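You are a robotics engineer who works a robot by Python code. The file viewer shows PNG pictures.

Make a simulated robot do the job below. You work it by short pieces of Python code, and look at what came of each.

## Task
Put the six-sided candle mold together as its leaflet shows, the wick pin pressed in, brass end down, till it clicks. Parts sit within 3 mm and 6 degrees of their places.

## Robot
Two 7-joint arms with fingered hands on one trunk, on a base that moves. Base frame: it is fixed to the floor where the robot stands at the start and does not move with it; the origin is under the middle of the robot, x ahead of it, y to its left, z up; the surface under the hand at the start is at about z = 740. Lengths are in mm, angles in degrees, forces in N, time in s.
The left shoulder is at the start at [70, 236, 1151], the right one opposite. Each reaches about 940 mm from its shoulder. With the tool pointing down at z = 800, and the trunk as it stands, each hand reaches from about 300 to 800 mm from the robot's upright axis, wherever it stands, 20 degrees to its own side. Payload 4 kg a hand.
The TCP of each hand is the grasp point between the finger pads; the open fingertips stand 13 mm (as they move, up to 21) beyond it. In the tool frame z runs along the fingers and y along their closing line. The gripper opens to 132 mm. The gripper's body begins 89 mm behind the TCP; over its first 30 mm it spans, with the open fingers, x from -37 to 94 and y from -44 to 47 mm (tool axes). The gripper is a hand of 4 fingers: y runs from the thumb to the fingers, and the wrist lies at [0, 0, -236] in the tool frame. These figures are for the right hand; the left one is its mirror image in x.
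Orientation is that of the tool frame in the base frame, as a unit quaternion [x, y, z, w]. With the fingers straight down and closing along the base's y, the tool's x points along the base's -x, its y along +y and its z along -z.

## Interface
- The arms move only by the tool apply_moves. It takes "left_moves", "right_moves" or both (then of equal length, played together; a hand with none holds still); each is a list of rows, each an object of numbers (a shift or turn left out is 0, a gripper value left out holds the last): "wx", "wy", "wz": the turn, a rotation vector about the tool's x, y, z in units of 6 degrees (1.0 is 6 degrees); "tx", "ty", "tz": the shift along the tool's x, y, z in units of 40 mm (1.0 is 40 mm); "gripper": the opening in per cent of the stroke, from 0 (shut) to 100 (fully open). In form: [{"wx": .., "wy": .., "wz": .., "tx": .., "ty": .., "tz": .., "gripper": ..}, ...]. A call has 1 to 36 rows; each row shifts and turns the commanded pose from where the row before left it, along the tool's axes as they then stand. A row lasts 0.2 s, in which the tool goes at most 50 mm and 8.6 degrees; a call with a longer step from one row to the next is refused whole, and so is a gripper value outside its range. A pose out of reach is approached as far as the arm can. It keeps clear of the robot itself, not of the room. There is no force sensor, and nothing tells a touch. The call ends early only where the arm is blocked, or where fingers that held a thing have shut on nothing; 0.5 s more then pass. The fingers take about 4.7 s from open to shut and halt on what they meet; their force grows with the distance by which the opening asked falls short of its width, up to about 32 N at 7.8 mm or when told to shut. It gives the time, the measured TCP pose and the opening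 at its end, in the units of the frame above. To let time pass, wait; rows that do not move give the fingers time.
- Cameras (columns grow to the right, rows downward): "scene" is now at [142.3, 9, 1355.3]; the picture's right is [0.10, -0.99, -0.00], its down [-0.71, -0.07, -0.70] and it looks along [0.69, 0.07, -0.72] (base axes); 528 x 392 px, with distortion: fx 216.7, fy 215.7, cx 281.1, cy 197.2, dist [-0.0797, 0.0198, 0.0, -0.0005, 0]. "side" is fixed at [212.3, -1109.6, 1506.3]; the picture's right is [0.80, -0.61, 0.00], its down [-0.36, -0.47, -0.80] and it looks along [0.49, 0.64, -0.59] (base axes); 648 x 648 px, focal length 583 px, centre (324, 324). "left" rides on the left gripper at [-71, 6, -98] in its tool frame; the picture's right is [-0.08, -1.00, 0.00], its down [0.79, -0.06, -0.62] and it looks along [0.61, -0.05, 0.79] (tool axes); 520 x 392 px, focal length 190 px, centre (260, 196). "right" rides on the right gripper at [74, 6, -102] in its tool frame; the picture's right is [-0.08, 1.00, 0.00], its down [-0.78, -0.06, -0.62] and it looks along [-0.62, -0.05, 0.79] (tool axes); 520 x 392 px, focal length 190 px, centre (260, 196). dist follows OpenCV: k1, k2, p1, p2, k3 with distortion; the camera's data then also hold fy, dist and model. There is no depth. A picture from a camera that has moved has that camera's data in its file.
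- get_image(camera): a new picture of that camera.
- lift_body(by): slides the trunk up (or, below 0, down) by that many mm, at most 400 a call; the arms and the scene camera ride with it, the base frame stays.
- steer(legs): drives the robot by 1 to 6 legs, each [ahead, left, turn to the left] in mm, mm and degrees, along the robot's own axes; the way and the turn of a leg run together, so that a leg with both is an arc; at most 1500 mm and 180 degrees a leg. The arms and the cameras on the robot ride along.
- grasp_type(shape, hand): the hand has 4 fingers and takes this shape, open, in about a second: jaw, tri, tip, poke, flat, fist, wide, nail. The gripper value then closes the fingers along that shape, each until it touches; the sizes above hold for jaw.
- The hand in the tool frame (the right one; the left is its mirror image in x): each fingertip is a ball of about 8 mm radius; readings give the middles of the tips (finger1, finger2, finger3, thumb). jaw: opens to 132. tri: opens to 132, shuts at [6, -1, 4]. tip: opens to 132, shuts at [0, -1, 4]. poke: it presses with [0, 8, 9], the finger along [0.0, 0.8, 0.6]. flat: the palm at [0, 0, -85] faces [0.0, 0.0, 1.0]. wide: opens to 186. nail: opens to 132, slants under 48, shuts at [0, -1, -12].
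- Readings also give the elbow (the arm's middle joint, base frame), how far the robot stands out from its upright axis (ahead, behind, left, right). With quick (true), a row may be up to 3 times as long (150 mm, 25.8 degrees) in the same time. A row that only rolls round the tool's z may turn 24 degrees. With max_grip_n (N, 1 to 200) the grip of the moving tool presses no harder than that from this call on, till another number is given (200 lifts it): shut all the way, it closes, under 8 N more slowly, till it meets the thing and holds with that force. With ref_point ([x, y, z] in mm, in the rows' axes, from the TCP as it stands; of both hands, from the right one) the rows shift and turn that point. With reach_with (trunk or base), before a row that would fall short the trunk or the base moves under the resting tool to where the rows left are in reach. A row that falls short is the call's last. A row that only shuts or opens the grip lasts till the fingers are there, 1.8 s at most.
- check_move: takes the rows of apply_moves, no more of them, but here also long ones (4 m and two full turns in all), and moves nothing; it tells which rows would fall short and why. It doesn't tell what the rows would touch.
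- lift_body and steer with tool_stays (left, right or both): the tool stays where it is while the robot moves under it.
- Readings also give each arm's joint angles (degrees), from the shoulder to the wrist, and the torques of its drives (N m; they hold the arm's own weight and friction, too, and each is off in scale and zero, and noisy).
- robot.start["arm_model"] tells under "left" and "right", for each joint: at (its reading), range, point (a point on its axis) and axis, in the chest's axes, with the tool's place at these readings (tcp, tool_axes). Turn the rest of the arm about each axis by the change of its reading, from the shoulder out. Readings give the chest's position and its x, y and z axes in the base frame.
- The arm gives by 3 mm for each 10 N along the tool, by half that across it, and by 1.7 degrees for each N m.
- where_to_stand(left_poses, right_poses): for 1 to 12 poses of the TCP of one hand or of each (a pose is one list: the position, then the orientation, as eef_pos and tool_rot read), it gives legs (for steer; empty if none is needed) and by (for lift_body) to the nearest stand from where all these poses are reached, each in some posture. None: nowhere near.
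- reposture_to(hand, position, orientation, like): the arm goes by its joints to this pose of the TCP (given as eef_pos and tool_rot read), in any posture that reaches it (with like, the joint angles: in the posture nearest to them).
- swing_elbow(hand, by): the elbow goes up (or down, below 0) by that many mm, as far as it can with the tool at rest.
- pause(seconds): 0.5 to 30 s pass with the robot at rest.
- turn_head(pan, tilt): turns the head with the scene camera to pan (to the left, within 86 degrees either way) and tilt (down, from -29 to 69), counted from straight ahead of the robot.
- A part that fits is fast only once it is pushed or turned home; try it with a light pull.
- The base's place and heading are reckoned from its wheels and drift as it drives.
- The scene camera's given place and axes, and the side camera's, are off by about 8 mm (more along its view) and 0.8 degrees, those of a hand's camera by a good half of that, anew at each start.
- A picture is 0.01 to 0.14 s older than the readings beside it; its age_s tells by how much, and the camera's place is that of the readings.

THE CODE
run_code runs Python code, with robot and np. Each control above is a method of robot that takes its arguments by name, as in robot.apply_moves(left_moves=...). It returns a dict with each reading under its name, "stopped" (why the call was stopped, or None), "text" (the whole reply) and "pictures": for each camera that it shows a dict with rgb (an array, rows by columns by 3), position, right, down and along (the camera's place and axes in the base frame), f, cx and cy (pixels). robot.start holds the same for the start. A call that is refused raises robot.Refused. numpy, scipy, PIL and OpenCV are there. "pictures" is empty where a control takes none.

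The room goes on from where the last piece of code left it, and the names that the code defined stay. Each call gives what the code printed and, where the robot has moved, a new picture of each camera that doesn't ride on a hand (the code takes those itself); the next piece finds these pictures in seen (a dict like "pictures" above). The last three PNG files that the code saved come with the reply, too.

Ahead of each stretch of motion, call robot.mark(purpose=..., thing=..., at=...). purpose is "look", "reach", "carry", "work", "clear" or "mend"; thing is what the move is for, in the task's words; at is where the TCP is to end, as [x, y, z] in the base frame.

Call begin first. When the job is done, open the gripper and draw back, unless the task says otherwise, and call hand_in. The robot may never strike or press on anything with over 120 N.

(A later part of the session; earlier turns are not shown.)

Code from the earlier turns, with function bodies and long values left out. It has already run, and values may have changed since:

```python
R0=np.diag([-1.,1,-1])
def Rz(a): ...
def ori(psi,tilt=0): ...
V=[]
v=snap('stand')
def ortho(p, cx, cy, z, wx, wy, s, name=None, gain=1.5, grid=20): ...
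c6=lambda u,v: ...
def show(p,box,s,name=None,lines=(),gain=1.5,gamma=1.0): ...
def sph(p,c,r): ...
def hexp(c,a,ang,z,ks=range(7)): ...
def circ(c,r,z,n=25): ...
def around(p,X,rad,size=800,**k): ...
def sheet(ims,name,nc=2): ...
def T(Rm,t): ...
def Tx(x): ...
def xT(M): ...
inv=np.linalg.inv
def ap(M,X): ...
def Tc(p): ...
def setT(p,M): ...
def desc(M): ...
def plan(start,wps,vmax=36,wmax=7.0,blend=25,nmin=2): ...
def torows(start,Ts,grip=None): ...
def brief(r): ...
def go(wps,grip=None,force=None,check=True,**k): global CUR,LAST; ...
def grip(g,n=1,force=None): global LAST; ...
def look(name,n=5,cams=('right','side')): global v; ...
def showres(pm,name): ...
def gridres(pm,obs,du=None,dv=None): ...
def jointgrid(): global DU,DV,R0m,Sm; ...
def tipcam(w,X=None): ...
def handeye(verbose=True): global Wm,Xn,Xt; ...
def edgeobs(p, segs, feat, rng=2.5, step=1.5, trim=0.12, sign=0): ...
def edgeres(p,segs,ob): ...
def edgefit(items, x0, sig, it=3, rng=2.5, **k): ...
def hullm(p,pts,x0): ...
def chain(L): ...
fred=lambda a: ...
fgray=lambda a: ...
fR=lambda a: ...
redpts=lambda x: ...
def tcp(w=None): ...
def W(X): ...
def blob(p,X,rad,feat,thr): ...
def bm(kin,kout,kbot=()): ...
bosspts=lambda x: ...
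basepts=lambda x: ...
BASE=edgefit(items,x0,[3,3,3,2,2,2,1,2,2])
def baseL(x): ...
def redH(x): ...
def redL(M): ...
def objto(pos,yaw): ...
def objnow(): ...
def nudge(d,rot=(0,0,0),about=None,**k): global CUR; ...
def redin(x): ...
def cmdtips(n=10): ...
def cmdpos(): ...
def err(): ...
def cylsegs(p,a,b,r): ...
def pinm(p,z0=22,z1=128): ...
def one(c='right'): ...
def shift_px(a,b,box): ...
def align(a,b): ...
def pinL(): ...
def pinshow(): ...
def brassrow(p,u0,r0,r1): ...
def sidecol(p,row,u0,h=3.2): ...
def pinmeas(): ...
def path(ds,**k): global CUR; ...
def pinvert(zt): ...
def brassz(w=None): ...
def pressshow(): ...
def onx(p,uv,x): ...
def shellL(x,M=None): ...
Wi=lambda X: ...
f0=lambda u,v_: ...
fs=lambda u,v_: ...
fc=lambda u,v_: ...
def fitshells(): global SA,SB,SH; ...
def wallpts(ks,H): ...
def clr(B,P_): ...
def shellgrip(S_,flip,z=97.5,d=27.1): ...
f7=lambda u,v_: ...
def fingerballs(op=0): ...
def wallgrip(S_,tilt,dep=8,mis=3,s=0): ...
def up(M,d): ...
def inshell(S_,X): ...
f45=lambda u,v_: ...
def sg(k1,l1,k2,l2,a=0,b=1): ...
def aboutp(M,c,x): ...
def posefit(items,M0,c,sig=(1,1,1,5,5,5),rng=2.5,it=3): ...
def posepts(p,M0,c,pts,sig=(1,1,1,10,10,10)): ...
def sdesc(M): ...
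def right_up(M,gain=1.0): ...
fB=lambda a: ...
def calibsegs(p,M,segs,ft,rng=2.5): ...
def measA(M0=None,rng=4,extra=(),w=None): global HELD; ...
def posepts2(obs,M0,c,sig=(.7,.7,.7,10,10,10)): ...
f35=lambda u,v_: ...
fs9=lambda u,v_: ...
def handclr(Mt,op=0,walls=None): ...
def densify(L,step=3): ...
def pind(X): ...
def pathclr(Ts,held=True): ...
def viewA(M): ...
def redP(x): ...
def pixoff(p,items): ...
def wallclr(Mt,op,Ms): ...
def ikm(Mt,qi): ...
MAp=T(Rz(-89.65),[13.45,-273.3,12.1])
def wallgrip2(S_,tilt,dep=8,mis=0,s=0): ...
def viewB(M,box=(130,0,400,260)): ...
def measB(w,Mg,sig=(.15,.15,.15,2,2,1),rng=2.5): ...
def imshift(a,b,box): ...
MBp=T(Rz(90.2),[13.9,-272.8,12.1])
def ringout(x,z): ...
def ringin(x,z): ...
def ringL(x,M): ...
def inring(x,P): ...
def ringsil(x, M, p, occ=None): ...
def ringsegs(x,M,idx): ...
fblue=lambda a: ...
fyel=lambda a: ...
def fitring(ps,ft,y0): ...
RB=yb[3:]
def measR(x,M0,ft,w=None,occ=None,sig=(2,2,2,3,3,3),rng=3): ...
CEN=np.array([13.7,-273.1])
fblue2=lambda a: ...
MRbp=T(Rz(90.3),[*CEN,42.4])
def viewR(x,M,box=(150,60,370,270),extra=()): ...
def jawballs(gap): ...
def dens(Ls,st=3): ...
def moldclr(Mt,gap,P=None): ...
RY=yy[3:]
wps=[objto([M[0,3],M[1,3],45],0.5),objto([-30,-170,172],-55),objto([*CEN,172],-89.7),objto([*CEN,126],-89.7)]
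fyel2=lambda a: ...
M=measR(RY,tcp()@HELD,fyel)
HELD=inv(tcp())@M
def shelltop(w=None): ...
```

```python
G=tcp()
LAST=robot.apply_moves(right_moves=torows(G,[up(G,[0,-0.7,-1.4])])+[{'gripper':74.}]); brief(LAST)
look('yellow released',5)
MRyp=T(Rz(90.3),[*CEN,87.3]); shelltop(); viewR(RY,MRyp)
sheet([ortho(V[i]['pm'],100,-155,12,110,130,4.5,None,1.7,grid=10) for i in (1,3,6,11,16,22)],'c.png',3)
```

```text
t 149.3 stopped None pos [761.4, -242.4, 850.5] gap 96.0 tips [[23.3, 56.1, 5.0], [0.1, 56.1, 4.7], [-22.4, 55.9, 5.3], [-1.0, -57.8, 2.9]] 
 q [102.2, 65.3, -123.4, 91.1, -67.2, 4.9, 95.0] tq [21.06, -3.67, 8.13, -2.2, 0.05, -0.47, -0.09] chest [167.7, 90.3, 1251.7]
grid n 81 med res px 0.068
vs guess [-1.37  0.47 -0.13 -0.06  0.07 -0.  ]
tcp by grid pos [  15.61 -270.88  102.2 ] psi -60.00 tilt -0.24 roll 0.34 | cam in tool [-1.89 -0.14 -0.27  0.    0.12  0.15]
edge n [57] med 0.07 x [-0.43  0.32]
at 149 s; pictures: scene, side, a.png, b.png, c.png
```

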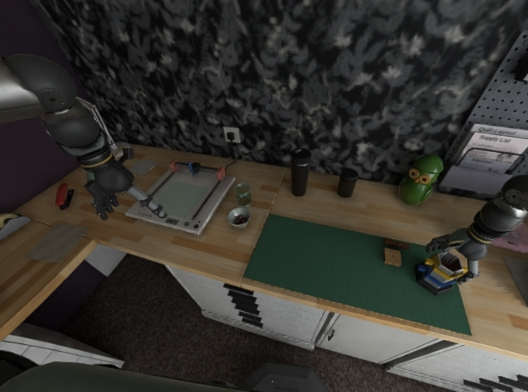

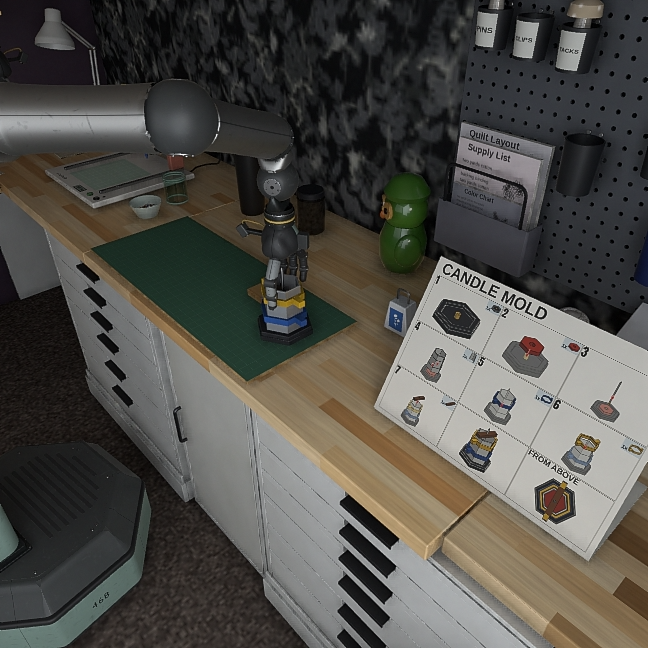

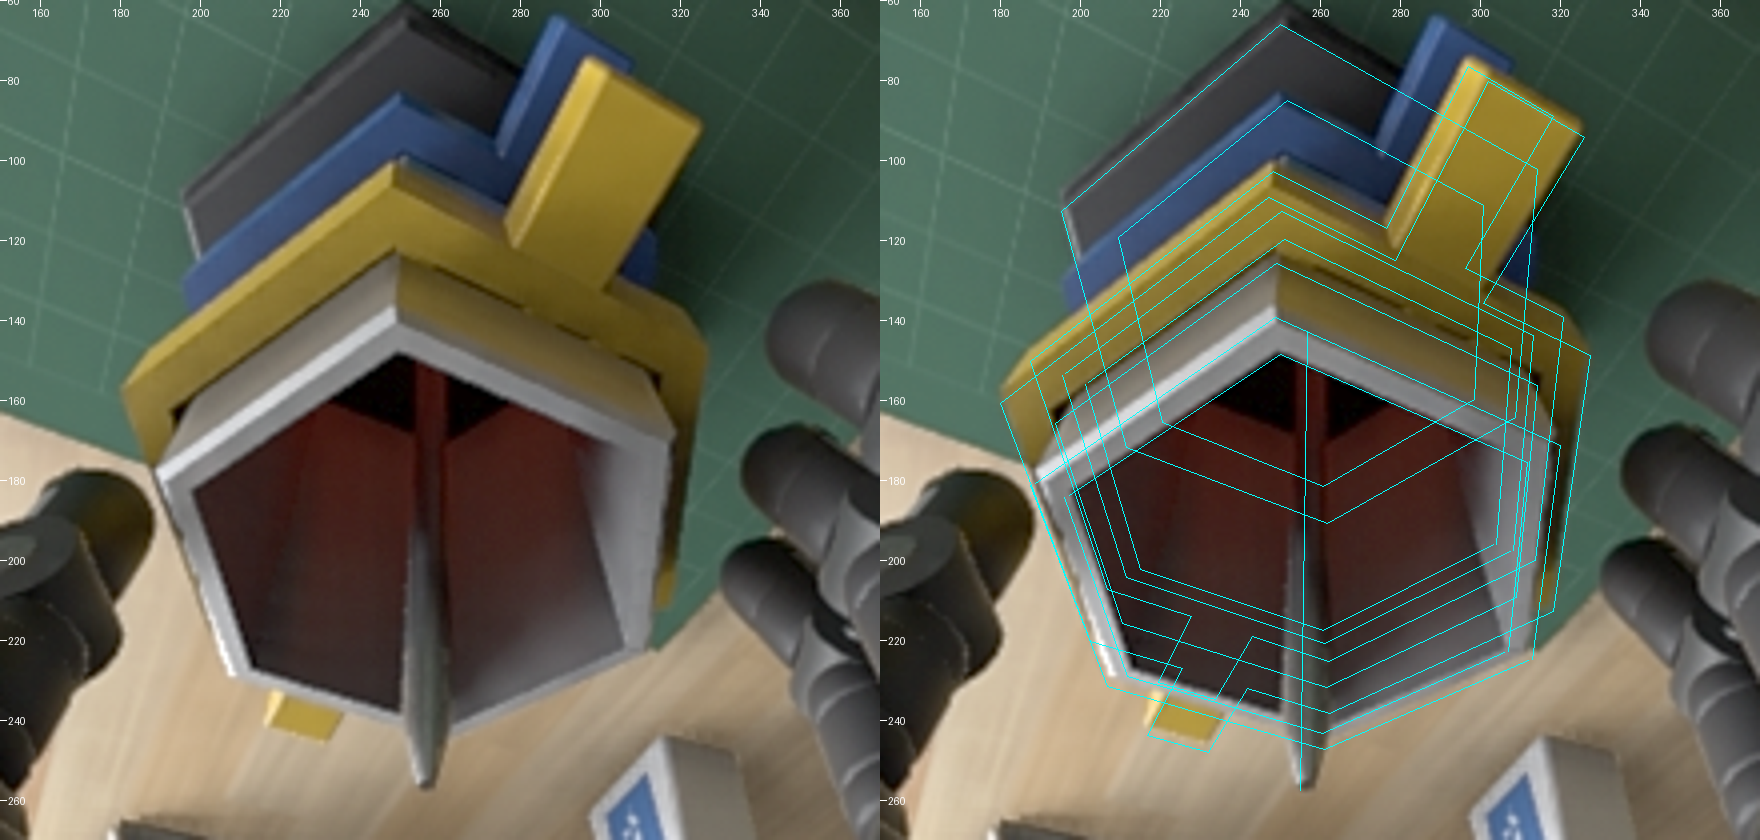

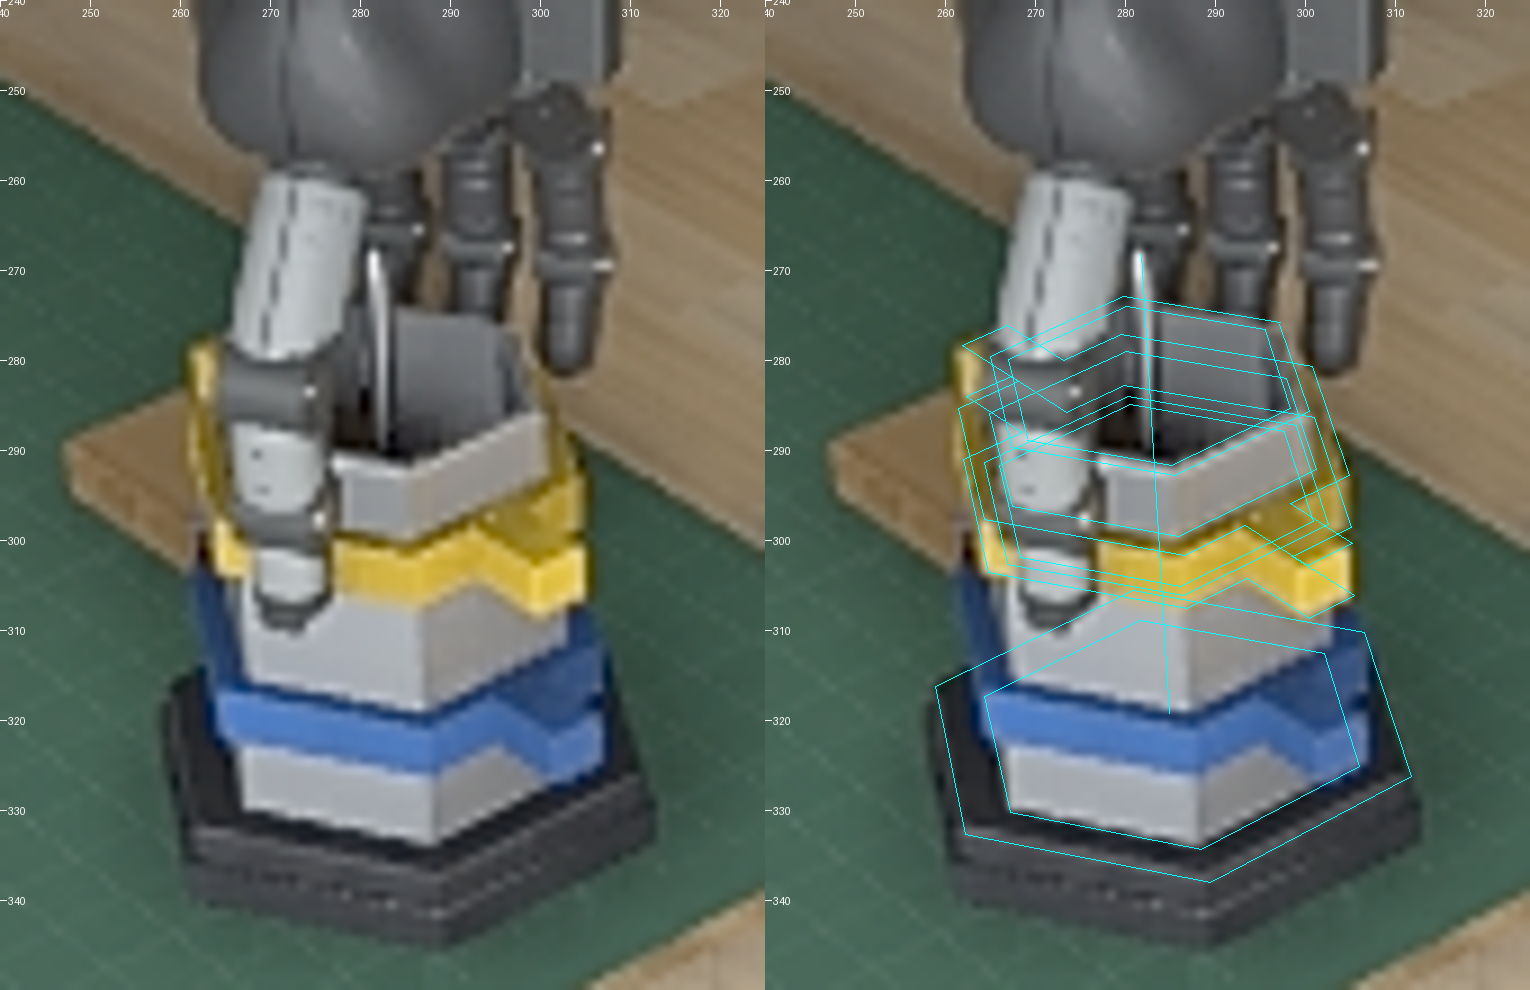

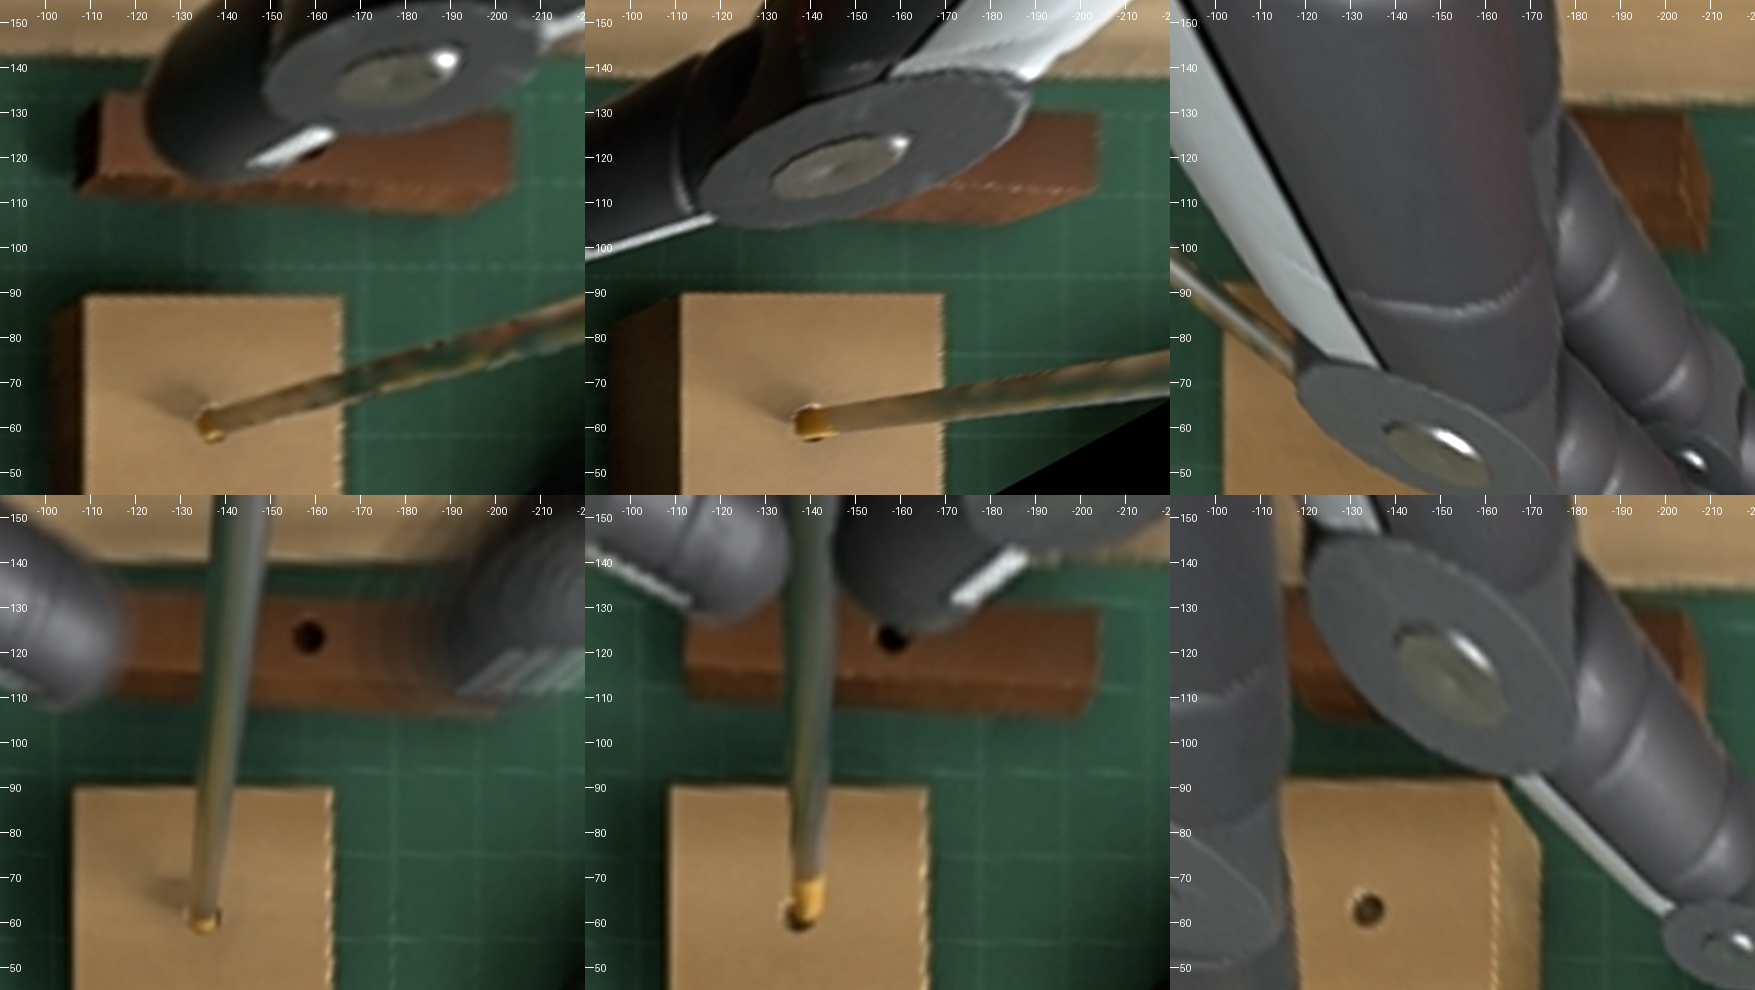

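```python
def boxP(l,w,h): return np.array([[sx*l/2,sy*w/2,z] for z in (0,h) for sx,sy in ((1,1),(-1,1),(-1,-1),(1,-1))])
def boxL(d,M,hole=None):
    P=ap(M,boxP(*d)); L=[P[[0,1,2,3,0]],P[[4,5,6,7,4]]]+[P[[i,i+4]] for i in range(4)]
    if hole: t=np.linspace(0,2*np.pi,25); L.append(ap(M,np.c_[hole*np.cos(t),hole*np.sin(t),np.full(25,d[2])]))
    return L
BAR=[92,18,12]; MBar=T(Rz(87.5),[123.2,-158.6,0]); MSt=T(np.eye(3),[59.6,-137,0])
sheet([around(V[i]['pm'],[105,-155,6],55,size=600,gamma=.7,gain=1.3,lines=boxL(BAR,MBar,3.5)+boxL([56,56,16],MSt,3)) for i in (0,16,37,46,50)]+[show(v['sm'],(390,380,590,540),3,None,gain=1.2)],'a.png',3)
STAND=dens(boxL([56,56,16],MSt),1)
GB=T(ori(-92.5,0),ap(MBar,[-16,0,14.0])); GB[:3,3]+=GB[:3,1]*2.0
print(desc(GB),[moldclr(GB,g,STAND) for g in (18,24,28,32,40)],moldclr(GB,30))
CUR=tcp()
wps=[T(ori(-60,0),[16,-270,180]),T(ori(-80,0),[100,-190,172]),up(GB,[0,0,110]),up(GB,[0,0,22])]
Ts=plan(CUR,wps,vmax=20,wmax=5,blend=25)
for i,t in enumerate(Ts): g=max(28,96-max(0,i-4)*5.6); print(desc(t),round(g),moldclr(t,g))
print(robot.check_move(right_moves=torows(CUR,Ts+[GB]))['text'][:300])
```

```text
pos [ 124.5  -174.67   14.  ] psi -92.50 tilt -0.00 roll 0.00 [6.3, 4.2, 2.8, 1.5, -0.4] 52.4
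pos [  15.65 -270.79  110.08] psi -60.00 tilt -0.22 roll 0.30 96 12.2
pos [  15.73 -270.61  125.82] psi -60.00 tilt -0.17 roll 0.23 96 12.5
pos [  15.83 -270.39  145.51] psi -60.00 tilt -0.11 roll 0.15 96 22.7
pos [  16.93 -269.21  165.04] psi -60.24 tilt -0.05 roll 0.06 96 38.5
pos [  26.9  -259.63  177.65] psi -62.60 tilt -0.00 roll 0.01 96 35.8
pos [  41.1  -246.1   177.61] psi -65.98 tilt -0.00 roll 0.00 90 21.4
pos [  55.32 -232.55  176.26] psi -69.36 tilt -0.00 roll 0.00 85 20.4
pos [  69.54 -219.01  174.9 ] psi -72.75 tilt -0.00 roll 0.00 79 34.3
pos [  83.76 -205.47  173.48] psi -76.14 tilt -0.00 roll 0.00 74 47.5
pos [  97.63 -193.09  167.46] psi -80.13 tilt -0.00 roll 0.00 68 54.0
pos [ 108.98 -184.43  154.13] psi -84.62 tilt -0.00 roll 0.00 62 60.0
pos [ 117.32 -179.16  137.12] psi -88.84 tilt -0.00 roll 0.00 57 66.5
pos [ 122.7  -175.8   118.53] psi -91.58 tilt -0.00 roll 0.00 51 70.5
pos [ 124.5  -174.67   98.99] psi -92.50 tilt -0.00 roll 0.00 46 70.1
pos [ 124.5  -174.67   79.31] psi -92.50 tilt -0.00 roll 0.00 40 66.2
pos [ 124.5  -174.67   59.62] psi -92.50 tilt -0.00 roll 0.00 34 65.6
pos [ 124.5  -174.67   43.87] psi -92.50 tilt -0.00 roll 0.00 29 61.7
pos [ 124.5  -174.67   36.  ] psi -92.50 tilt -0.00 roll 0.00 28 58.5
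every row is in reach
right fingertips at the last pose, as now bent (base frame): [[918.0, -114.0, 757.0], [919.0, -137.0, 757.0], [920.0, -160.0, 757.0], [805.0, -141.0, 759.0]]
at 149 s; pictures: scene, side, a.png
```

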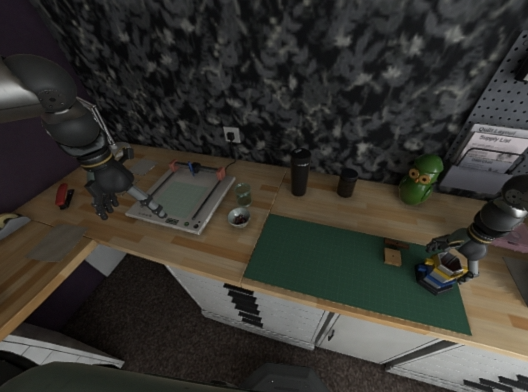

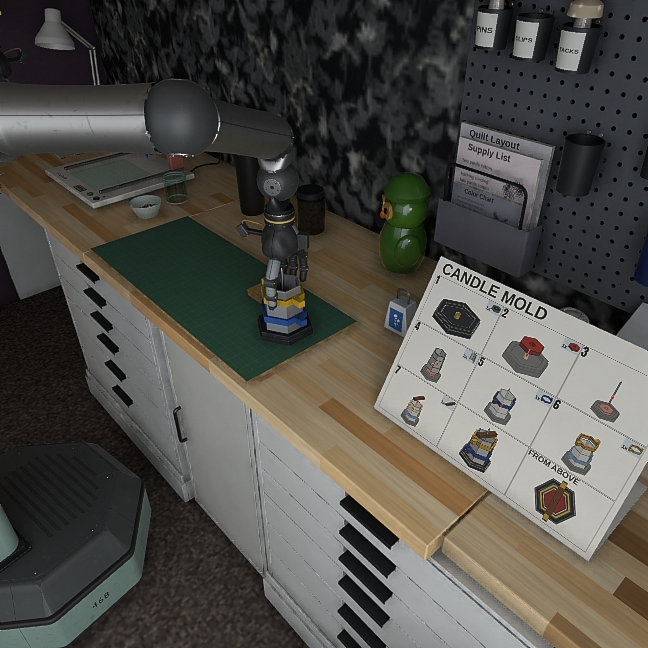

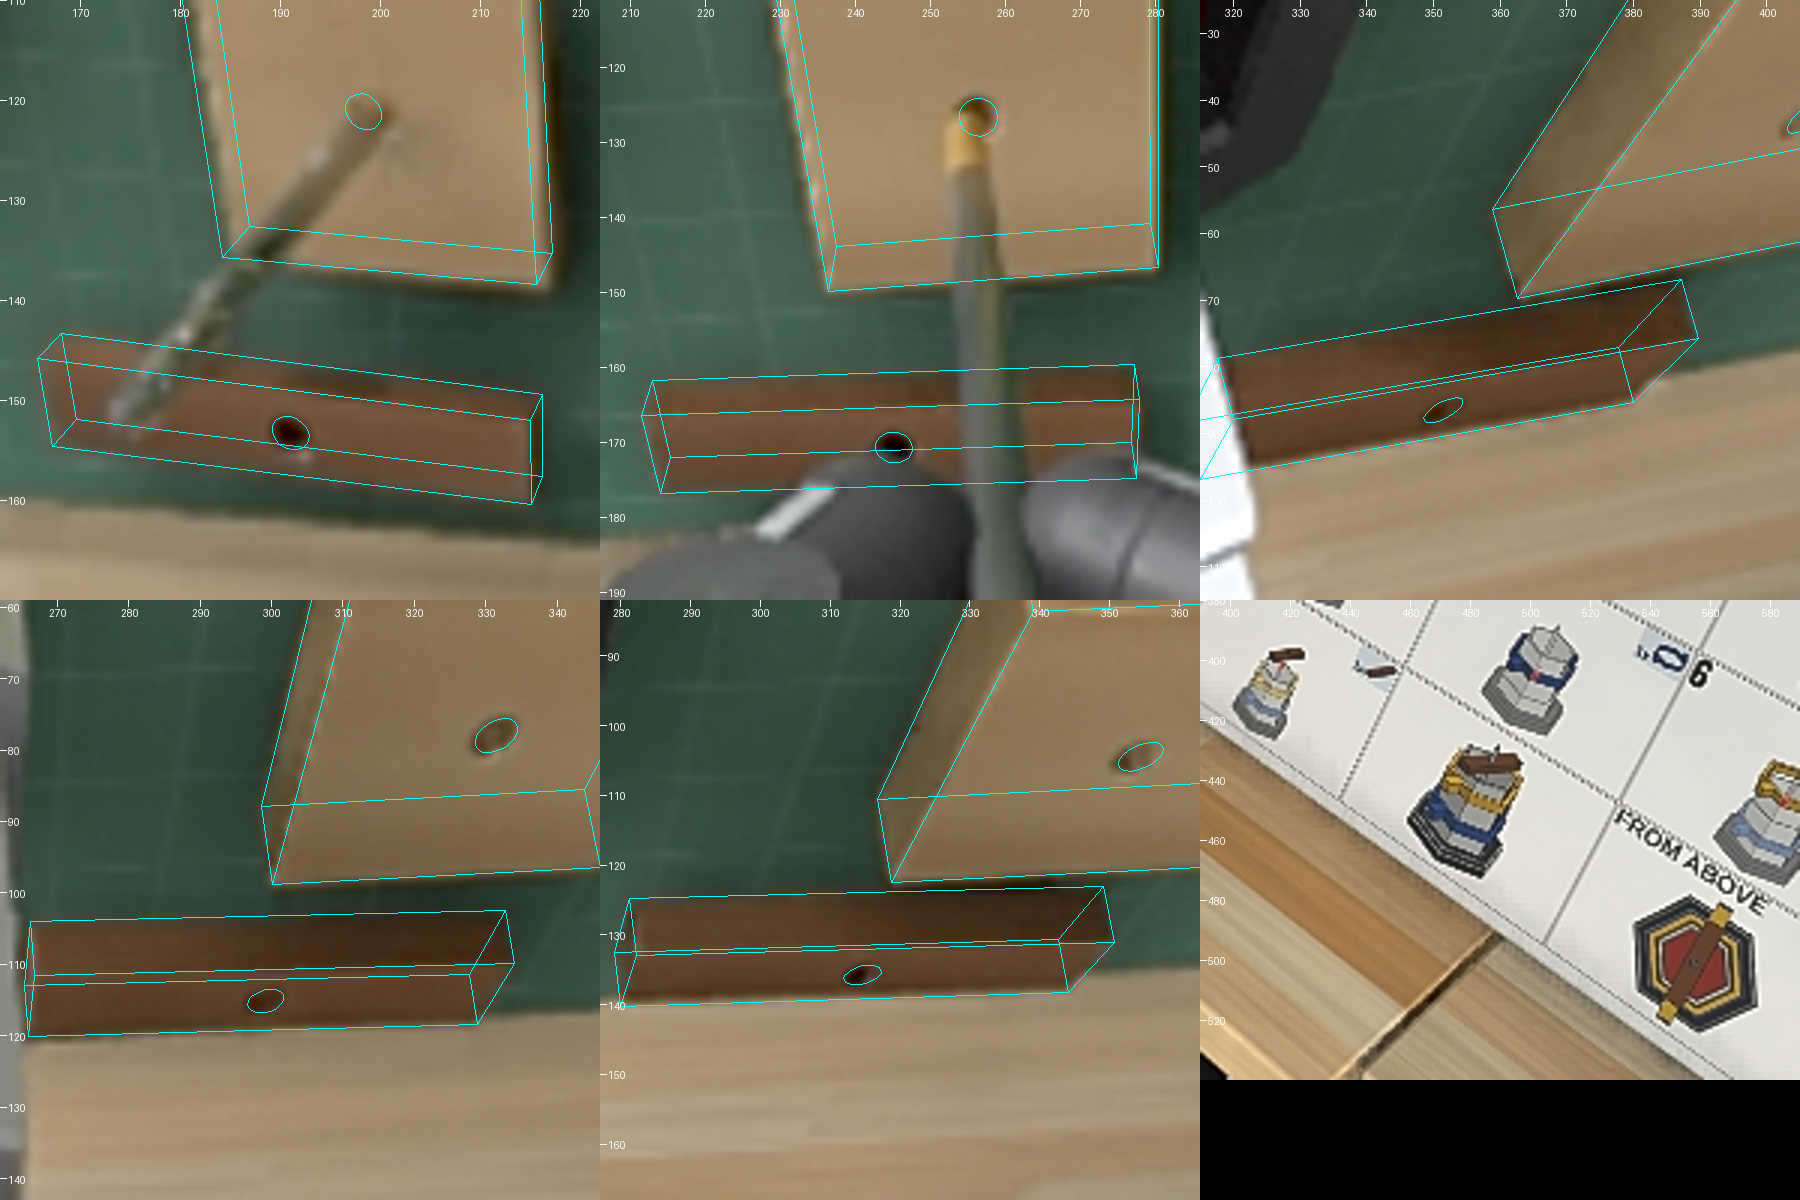

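```python
GB=T(ori(-92.5,0),ap(MBar,[-18,0,14.0])); GB[:3,3]+=GB[:3,1]*1.5
wps=[T(ori(-60,0),[16,-270,180]),T(ori(-80,0),[100,-190,172]),up(GB,[0,0,110]),up(GB,[0,0,20])]
robot.mark(purpose='reach',thing='brown bar',at=W(GB[:3,3]))
go(wps,grip=lambda i,n:74. if i<4 else 21.5,check=False,vmax=20,wmax=5,blend=25)
look('above bar',5); VBar0=v
fbrown=lambda a:a[...,0]-a[...,1]
pts=lambda x:ap(T(Rz(x[2]),[x[0],x[1],0]),boxP(*BAR))
show(v['pm'],(120,40,400,280),5,'a.png',boxL(BAR,MBar,3.5)+boxL([56,56,16],MSt,3),gamma=.7,gain=1.3)
L=ringL(RY,MRyp)[:3]+ringL(RB,MRbp)[:3]+pinvert(151.9)+baseL(BASE)[:2]
sheet([show(v['sm'],(240,240,325,350),9,None,l,gamma=.7,gain=1.2) for l in ([],L)],'b.png')
```

```text
t 153.3 stopped None pos [863.7, -140.6, 782.7] gap 29.4 tips [[23.5, 21.9, 5.1], [-0.5, 21.0, 5.3], [-23.1, 21.1, 4.8], [0.5, -23.8, 3.6]] 
 q [84.8, 37.5, -115.9, 56.4, -63.3, 11.9, 125.1] tq [28.68, 0.76, 6.76, -1.93, 0.19, -0.45, -0.1] chest [169.5, 91.2, 1255.9]
grid n 119 med res px 0.054
vs guess [ 0.93  0.11  1.24  0.15 -0.17 -0.1 ]
tcp by grid pos [ 125.16 -176.64   34.09] psi -92.54 tilt 0.20 roll -0.28 | cam in tool [-0.34 -0.11 -0.88 -0.08  0.03  0.21]
at 153 s; pictures: scene, side, a.png, b.png
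```

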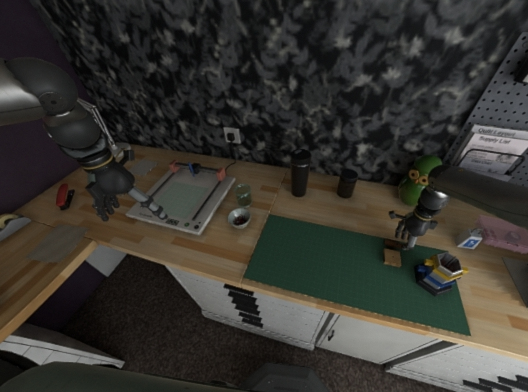

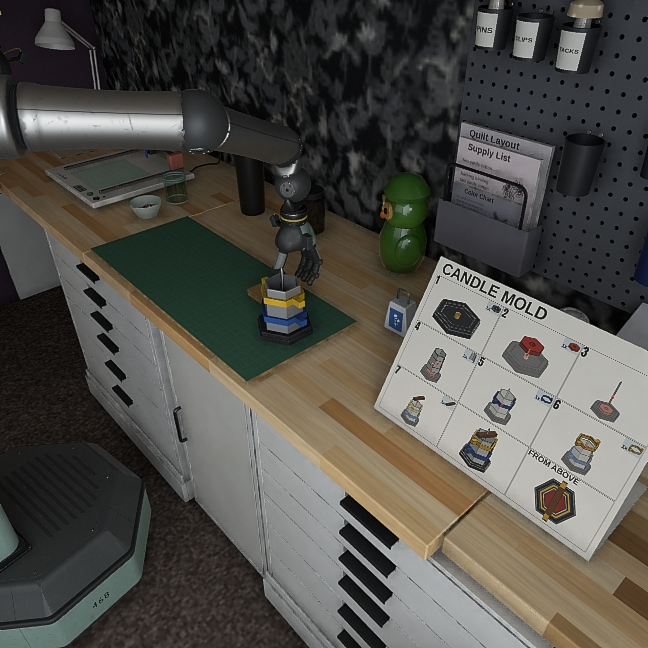

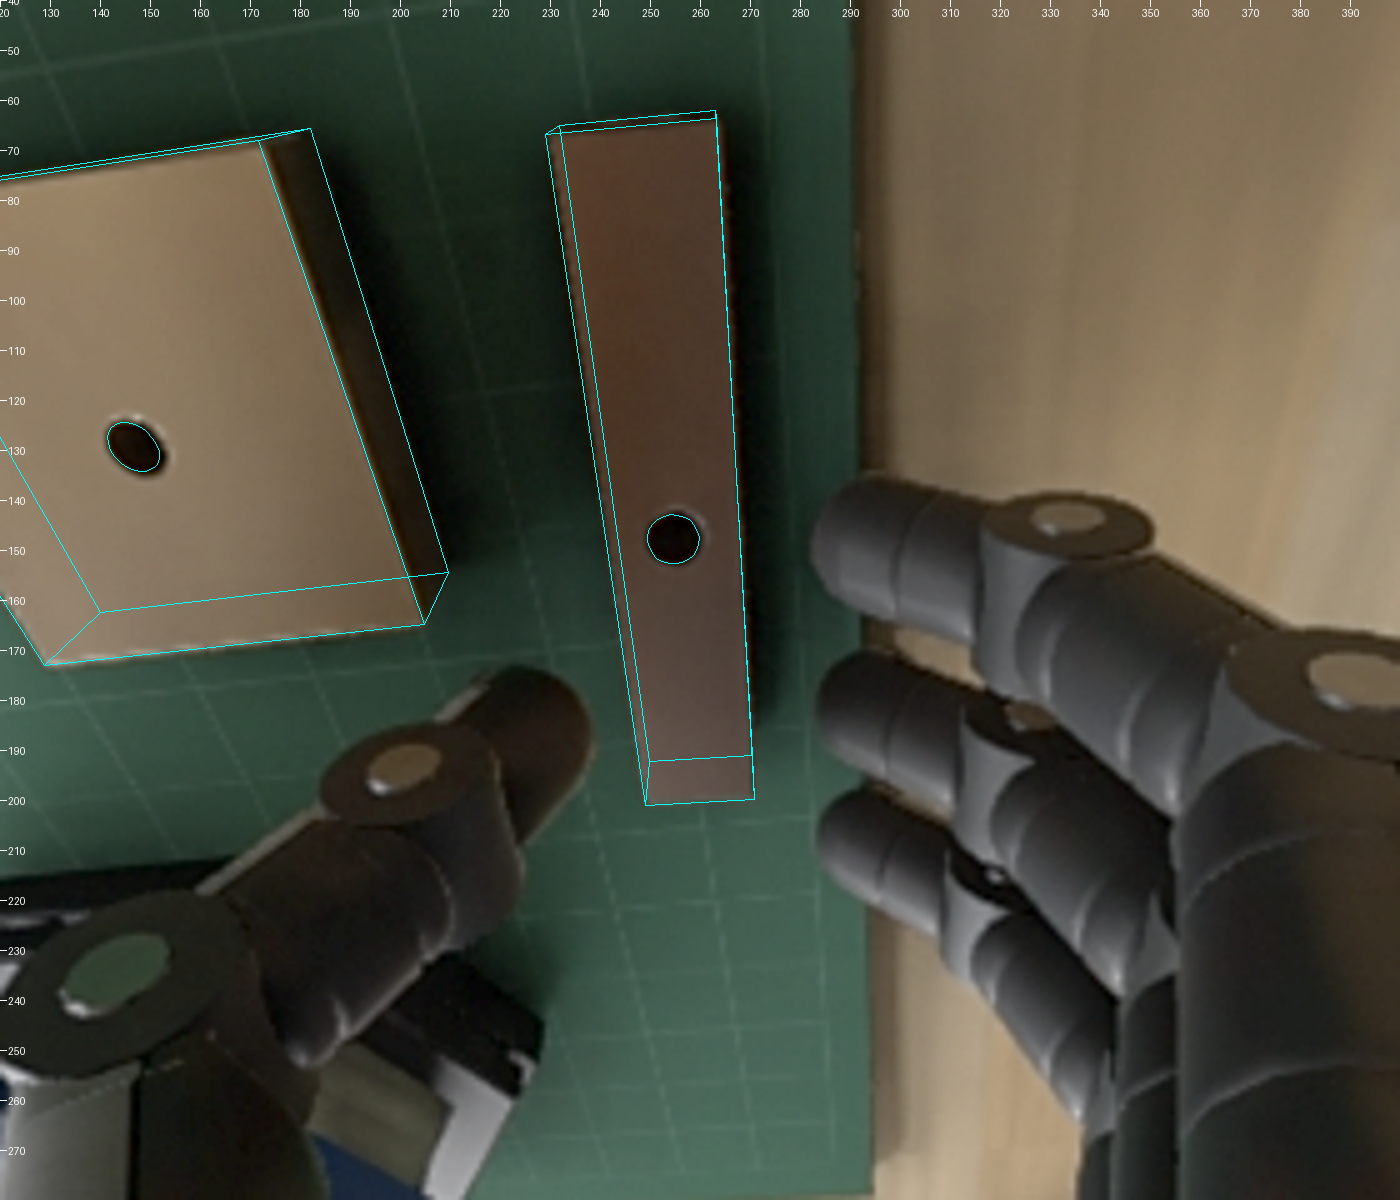

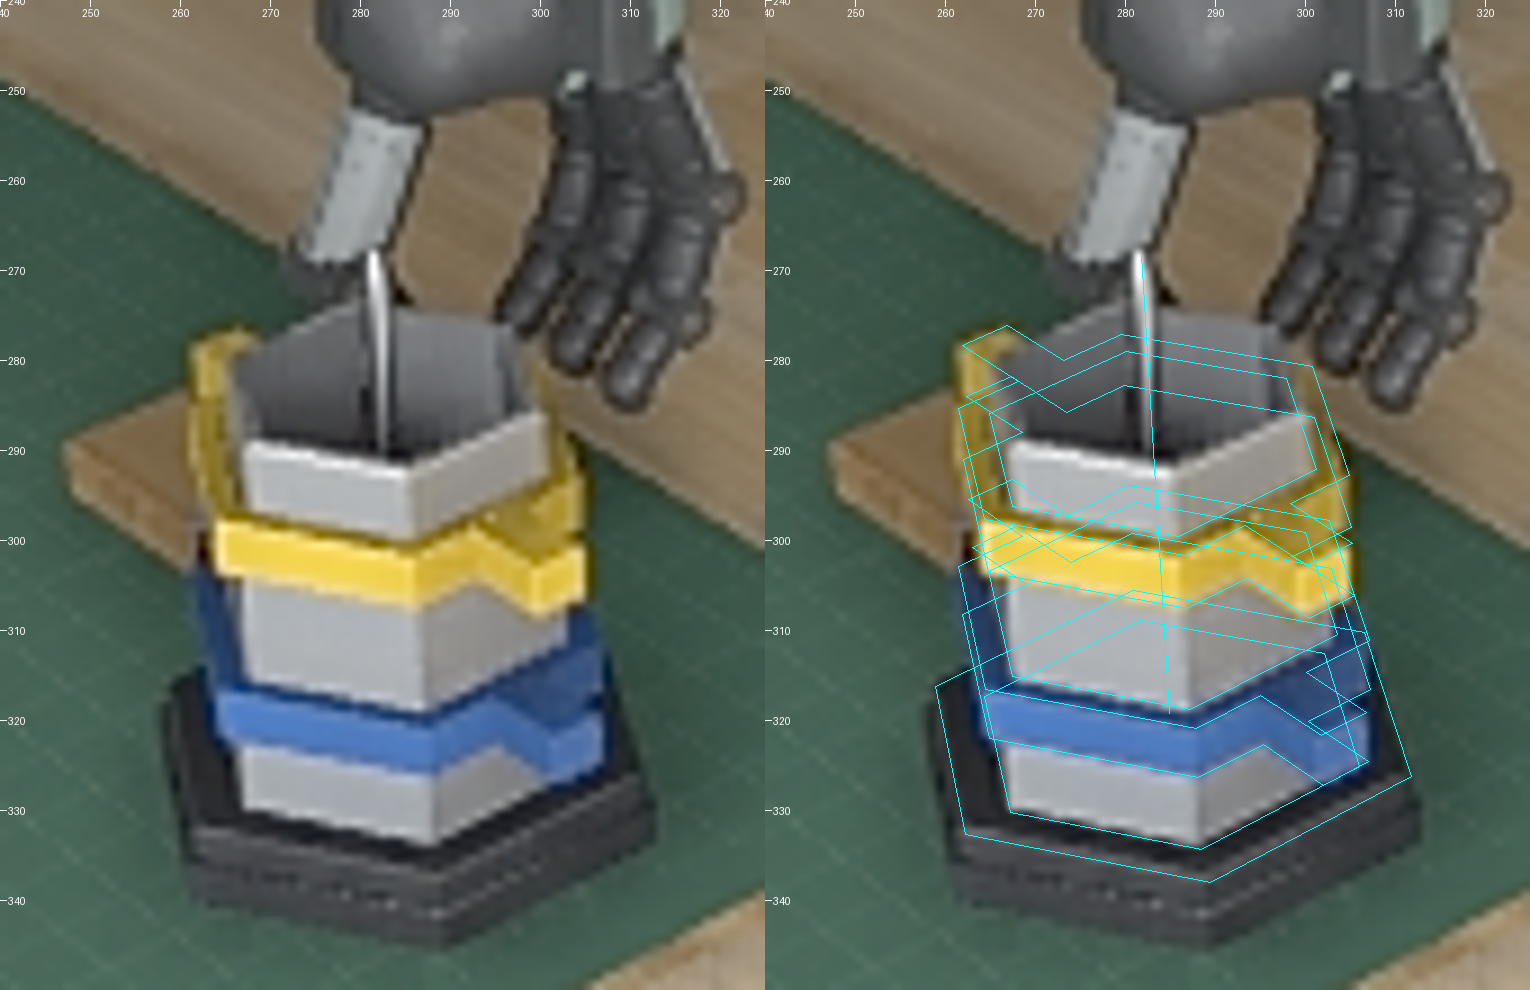

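```python
path([[-0.4,0,-19.7]],vmax=6)
look('at bar',3); VBar1=v
print('bar in tool',xT(inv(tcp())@MBar@T(Rz(180)@R0,[0,0,0])))
z=tcp()[2,3]
rows=([{'tz':(z-14.0)/40,'gripper':18.}] if z>14.8 else [])+[{'gripper':0.},{'gripper':0.}]
LAST=robot.apply_moves(right_moves=rows,max_grip_n=8); brief(LAST)
look('bar gripped',5); VBar2=v
x=edgefit([(v['pm'],hullm(v['pm'],pts,[122.5,-158.6,87.5]),fbrown)],[122.5,-158.6,87.5],[2,2,2],rng=3)
M=T(Rz(x[2]),[x[0],x[1],0]); HELD=inv(tcp())@M
sheet([show(v['pm'],(200,50,320,230),6,None,l,gamma=.7,gain=1.3) for l in ([],boxL(BAR,M,3.5))],'a.png')
```

```text
t 154.6 stopped None pos [861.9, -139.6, 762.7] gap 29.5 tips [[23.5, 21.9, 5.1], [-0.5, 21.0, 5.3], [-23.1, 21.1, 4.8], [0.5, -23.8, 3.6]] 
 q [82.4, 36.3, -115.7, 54.0, -61.5, 11.9, 124.5] tq [25.7, 0.58, 5.49, -2.3, 0.11, -0.39, -0.16] chest [169.2, 91.2, 1255.9]
grid n 102 med res px 0.056
vs guess [-0.29  0.85 -1.17 -0.03 -0.03 -0.05]
tcp by grid pos [ 124.25 -176.13   14.81] psi -92.58 tilt 0.18 roll -0.22 | cam in tool [-1.    1.1  -0.11 -0.12 -0.01  0.27]
bar in tool [17.51 -1.79 14.76 -0.22  0.18 -0.08]
t 156.1 stopped None pos [862.6, -140.2, 762.8] gap 20.5 tips [[22.5, 17.5, 4.1], [0.0, 16.5, 4.2], [-23.6, 17.0, 3.9], [0.5, -16.6, 1.8]] 
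 q [82.3, 36.4, -115.7, 54.2, -61.4, 11.7, 124.6] tq [26.31, 0.5, 4.82, -2.18, -0.24, -0.33, -0.09] chest [169.2, 91.3, 1255.9]
grid n 102 med res px 0.062
vs guess [ 1.27 -0.52  0.09 -0.15  0.04  0.06]
tcp by grid pos [ 124.17 -176.     13.89] psi -92.56 tilt 0.18 roll -0.10 | cam in tool [-0.23 -1.02  0.71 -0.02  0.15  0.23]
edge n [25] med 0.613 x [ 122.48 -159.31   88.53]
at 156 s; pictures: scene, side, a.png
```

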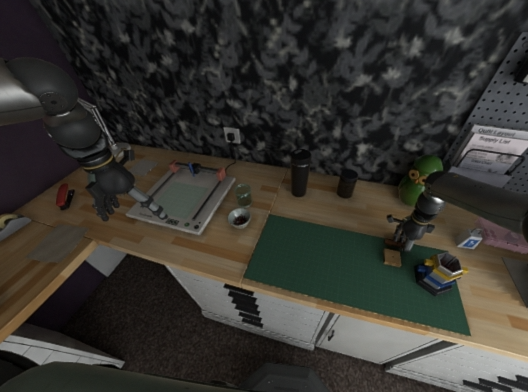

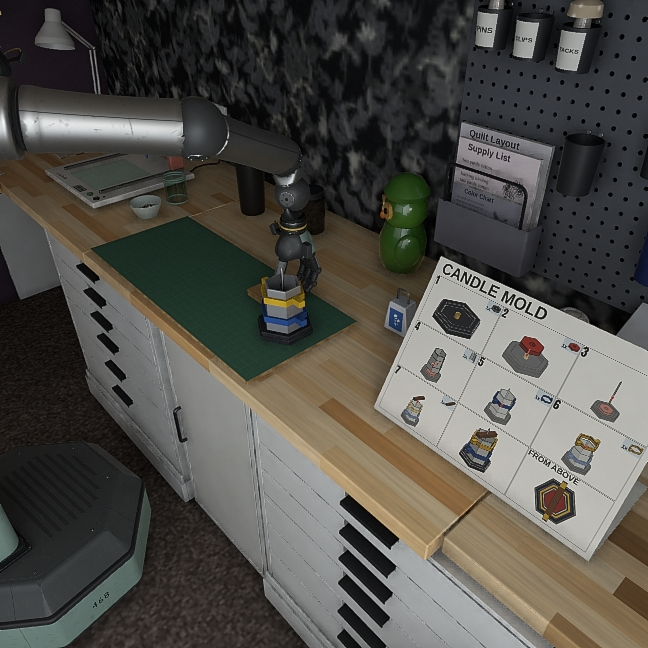

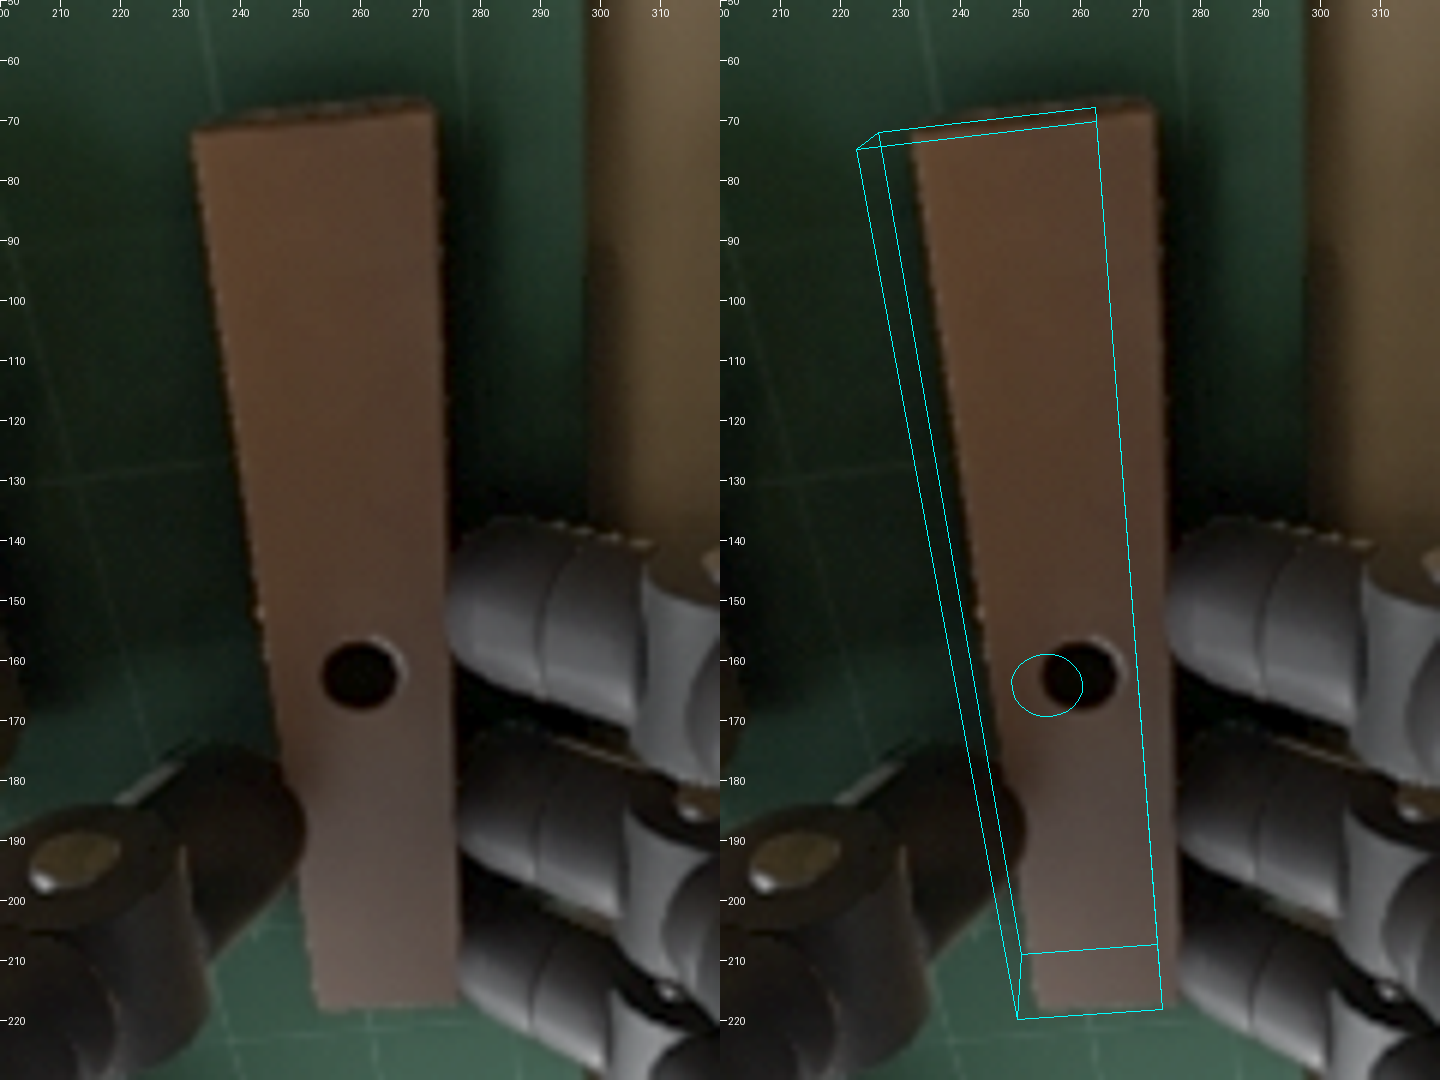

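```python
def barfit(M0,w=None,sig=(1.5,1.5,1,2,2,2),rng=3):
    w=w or v; P=boxP(*BAR)[4:]
    s=lambda i,j,a=0,b=1:np.array([P[i]+(P[j]-P[i])*a,P[i]+(P[j]-P[i])*b])
    segs=np.array([s(0,1,0,.55),s(0,1,.85,1),s(1,2),s(3,2,0,.35),s(3,2,.35,1),s(3,0)])
    M_=posefit([(w['pm'],segs,fR)],M0,ap(M0,[0,0,12.]),sig=sig,rng=rng,it=4); print(sdesc(M_)); return M_
M=barfit(T(Rz(86.8),[125.6,-158.4,0]),sig=(1.5,1.5,.1,.1,.1,2)); HELD=inv(tcp())@M
im0=show(v['pm'],(200,50,320,230),6,None,boxL(BAR,M,3.5),gamma=.7,gain=1.3)
PIN=np.array([13.4,-273.2])
robot.mark(purpose='carry',thing='brown bar',at=W(objto([*PIN,117.2],90.3)[:3,3]))
path([[0,0,24]],vmax=8)
look('bar lifted',5); VBar3=v
print('expected',sdesc(tcp()@HELD)); M=barfit(tcp()@HELD,rng=5)
sheet([im0]+[show(v['pm'],(200,50,320,230),6,None,l,gamma=.7,gain=1.3) for l in (boxL(BAR,M,3.5),)],'a.png')
```

```text
edge n [159] med 0.096 x [ 0.15 -0.7  -0.48  0.03 -0.01  0.52]
pos [ 125.76 -159.09   -0.48] yaw 87.32 lean u -0.01 v -0.03
t 157.4 stopped None pos [862.3, -140.1, 784.5] gap 20.2 tips [[23.3, 17.5, 5.0], [0.0, 16.5, 4.2], [-23.6, 17.0, 3.9], [0.5, -16.6, 1.8]] 
 q [84.6, 38.0, -114.8, 57.2, -63.9, 10.9, 125.0] tq [30.13, 0.03, 6.22, -2.55, 0.05, -0.43, -0.16] chest [169.3, 91.2, 1255.9]
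grid n 121 med res px 0.05
vs guess [-0.21 -0.92  0.22  0.16  0.03  0.01]
tcp by grid pos [ 123.44 -176.28   35.91] psi -92.54 tilt 0.21 roll -0.19 | cam in tool [-1.56 -1.39 -0.54  0.03  0.05  0.22]
expected pos [ 125.   -159.37   21.53] yaw 87.34 lean u 0.08 v -0.00
edge n [160] med 0.154 x [-0.19 -0.18 -1.24 -2.58 -0.79  0.19]
pos [ 124.97 -160.09   20.31] yaw 87.51 lean u -0.72 v 2.57
at 157 s; pictures: scene, side, a.png
```

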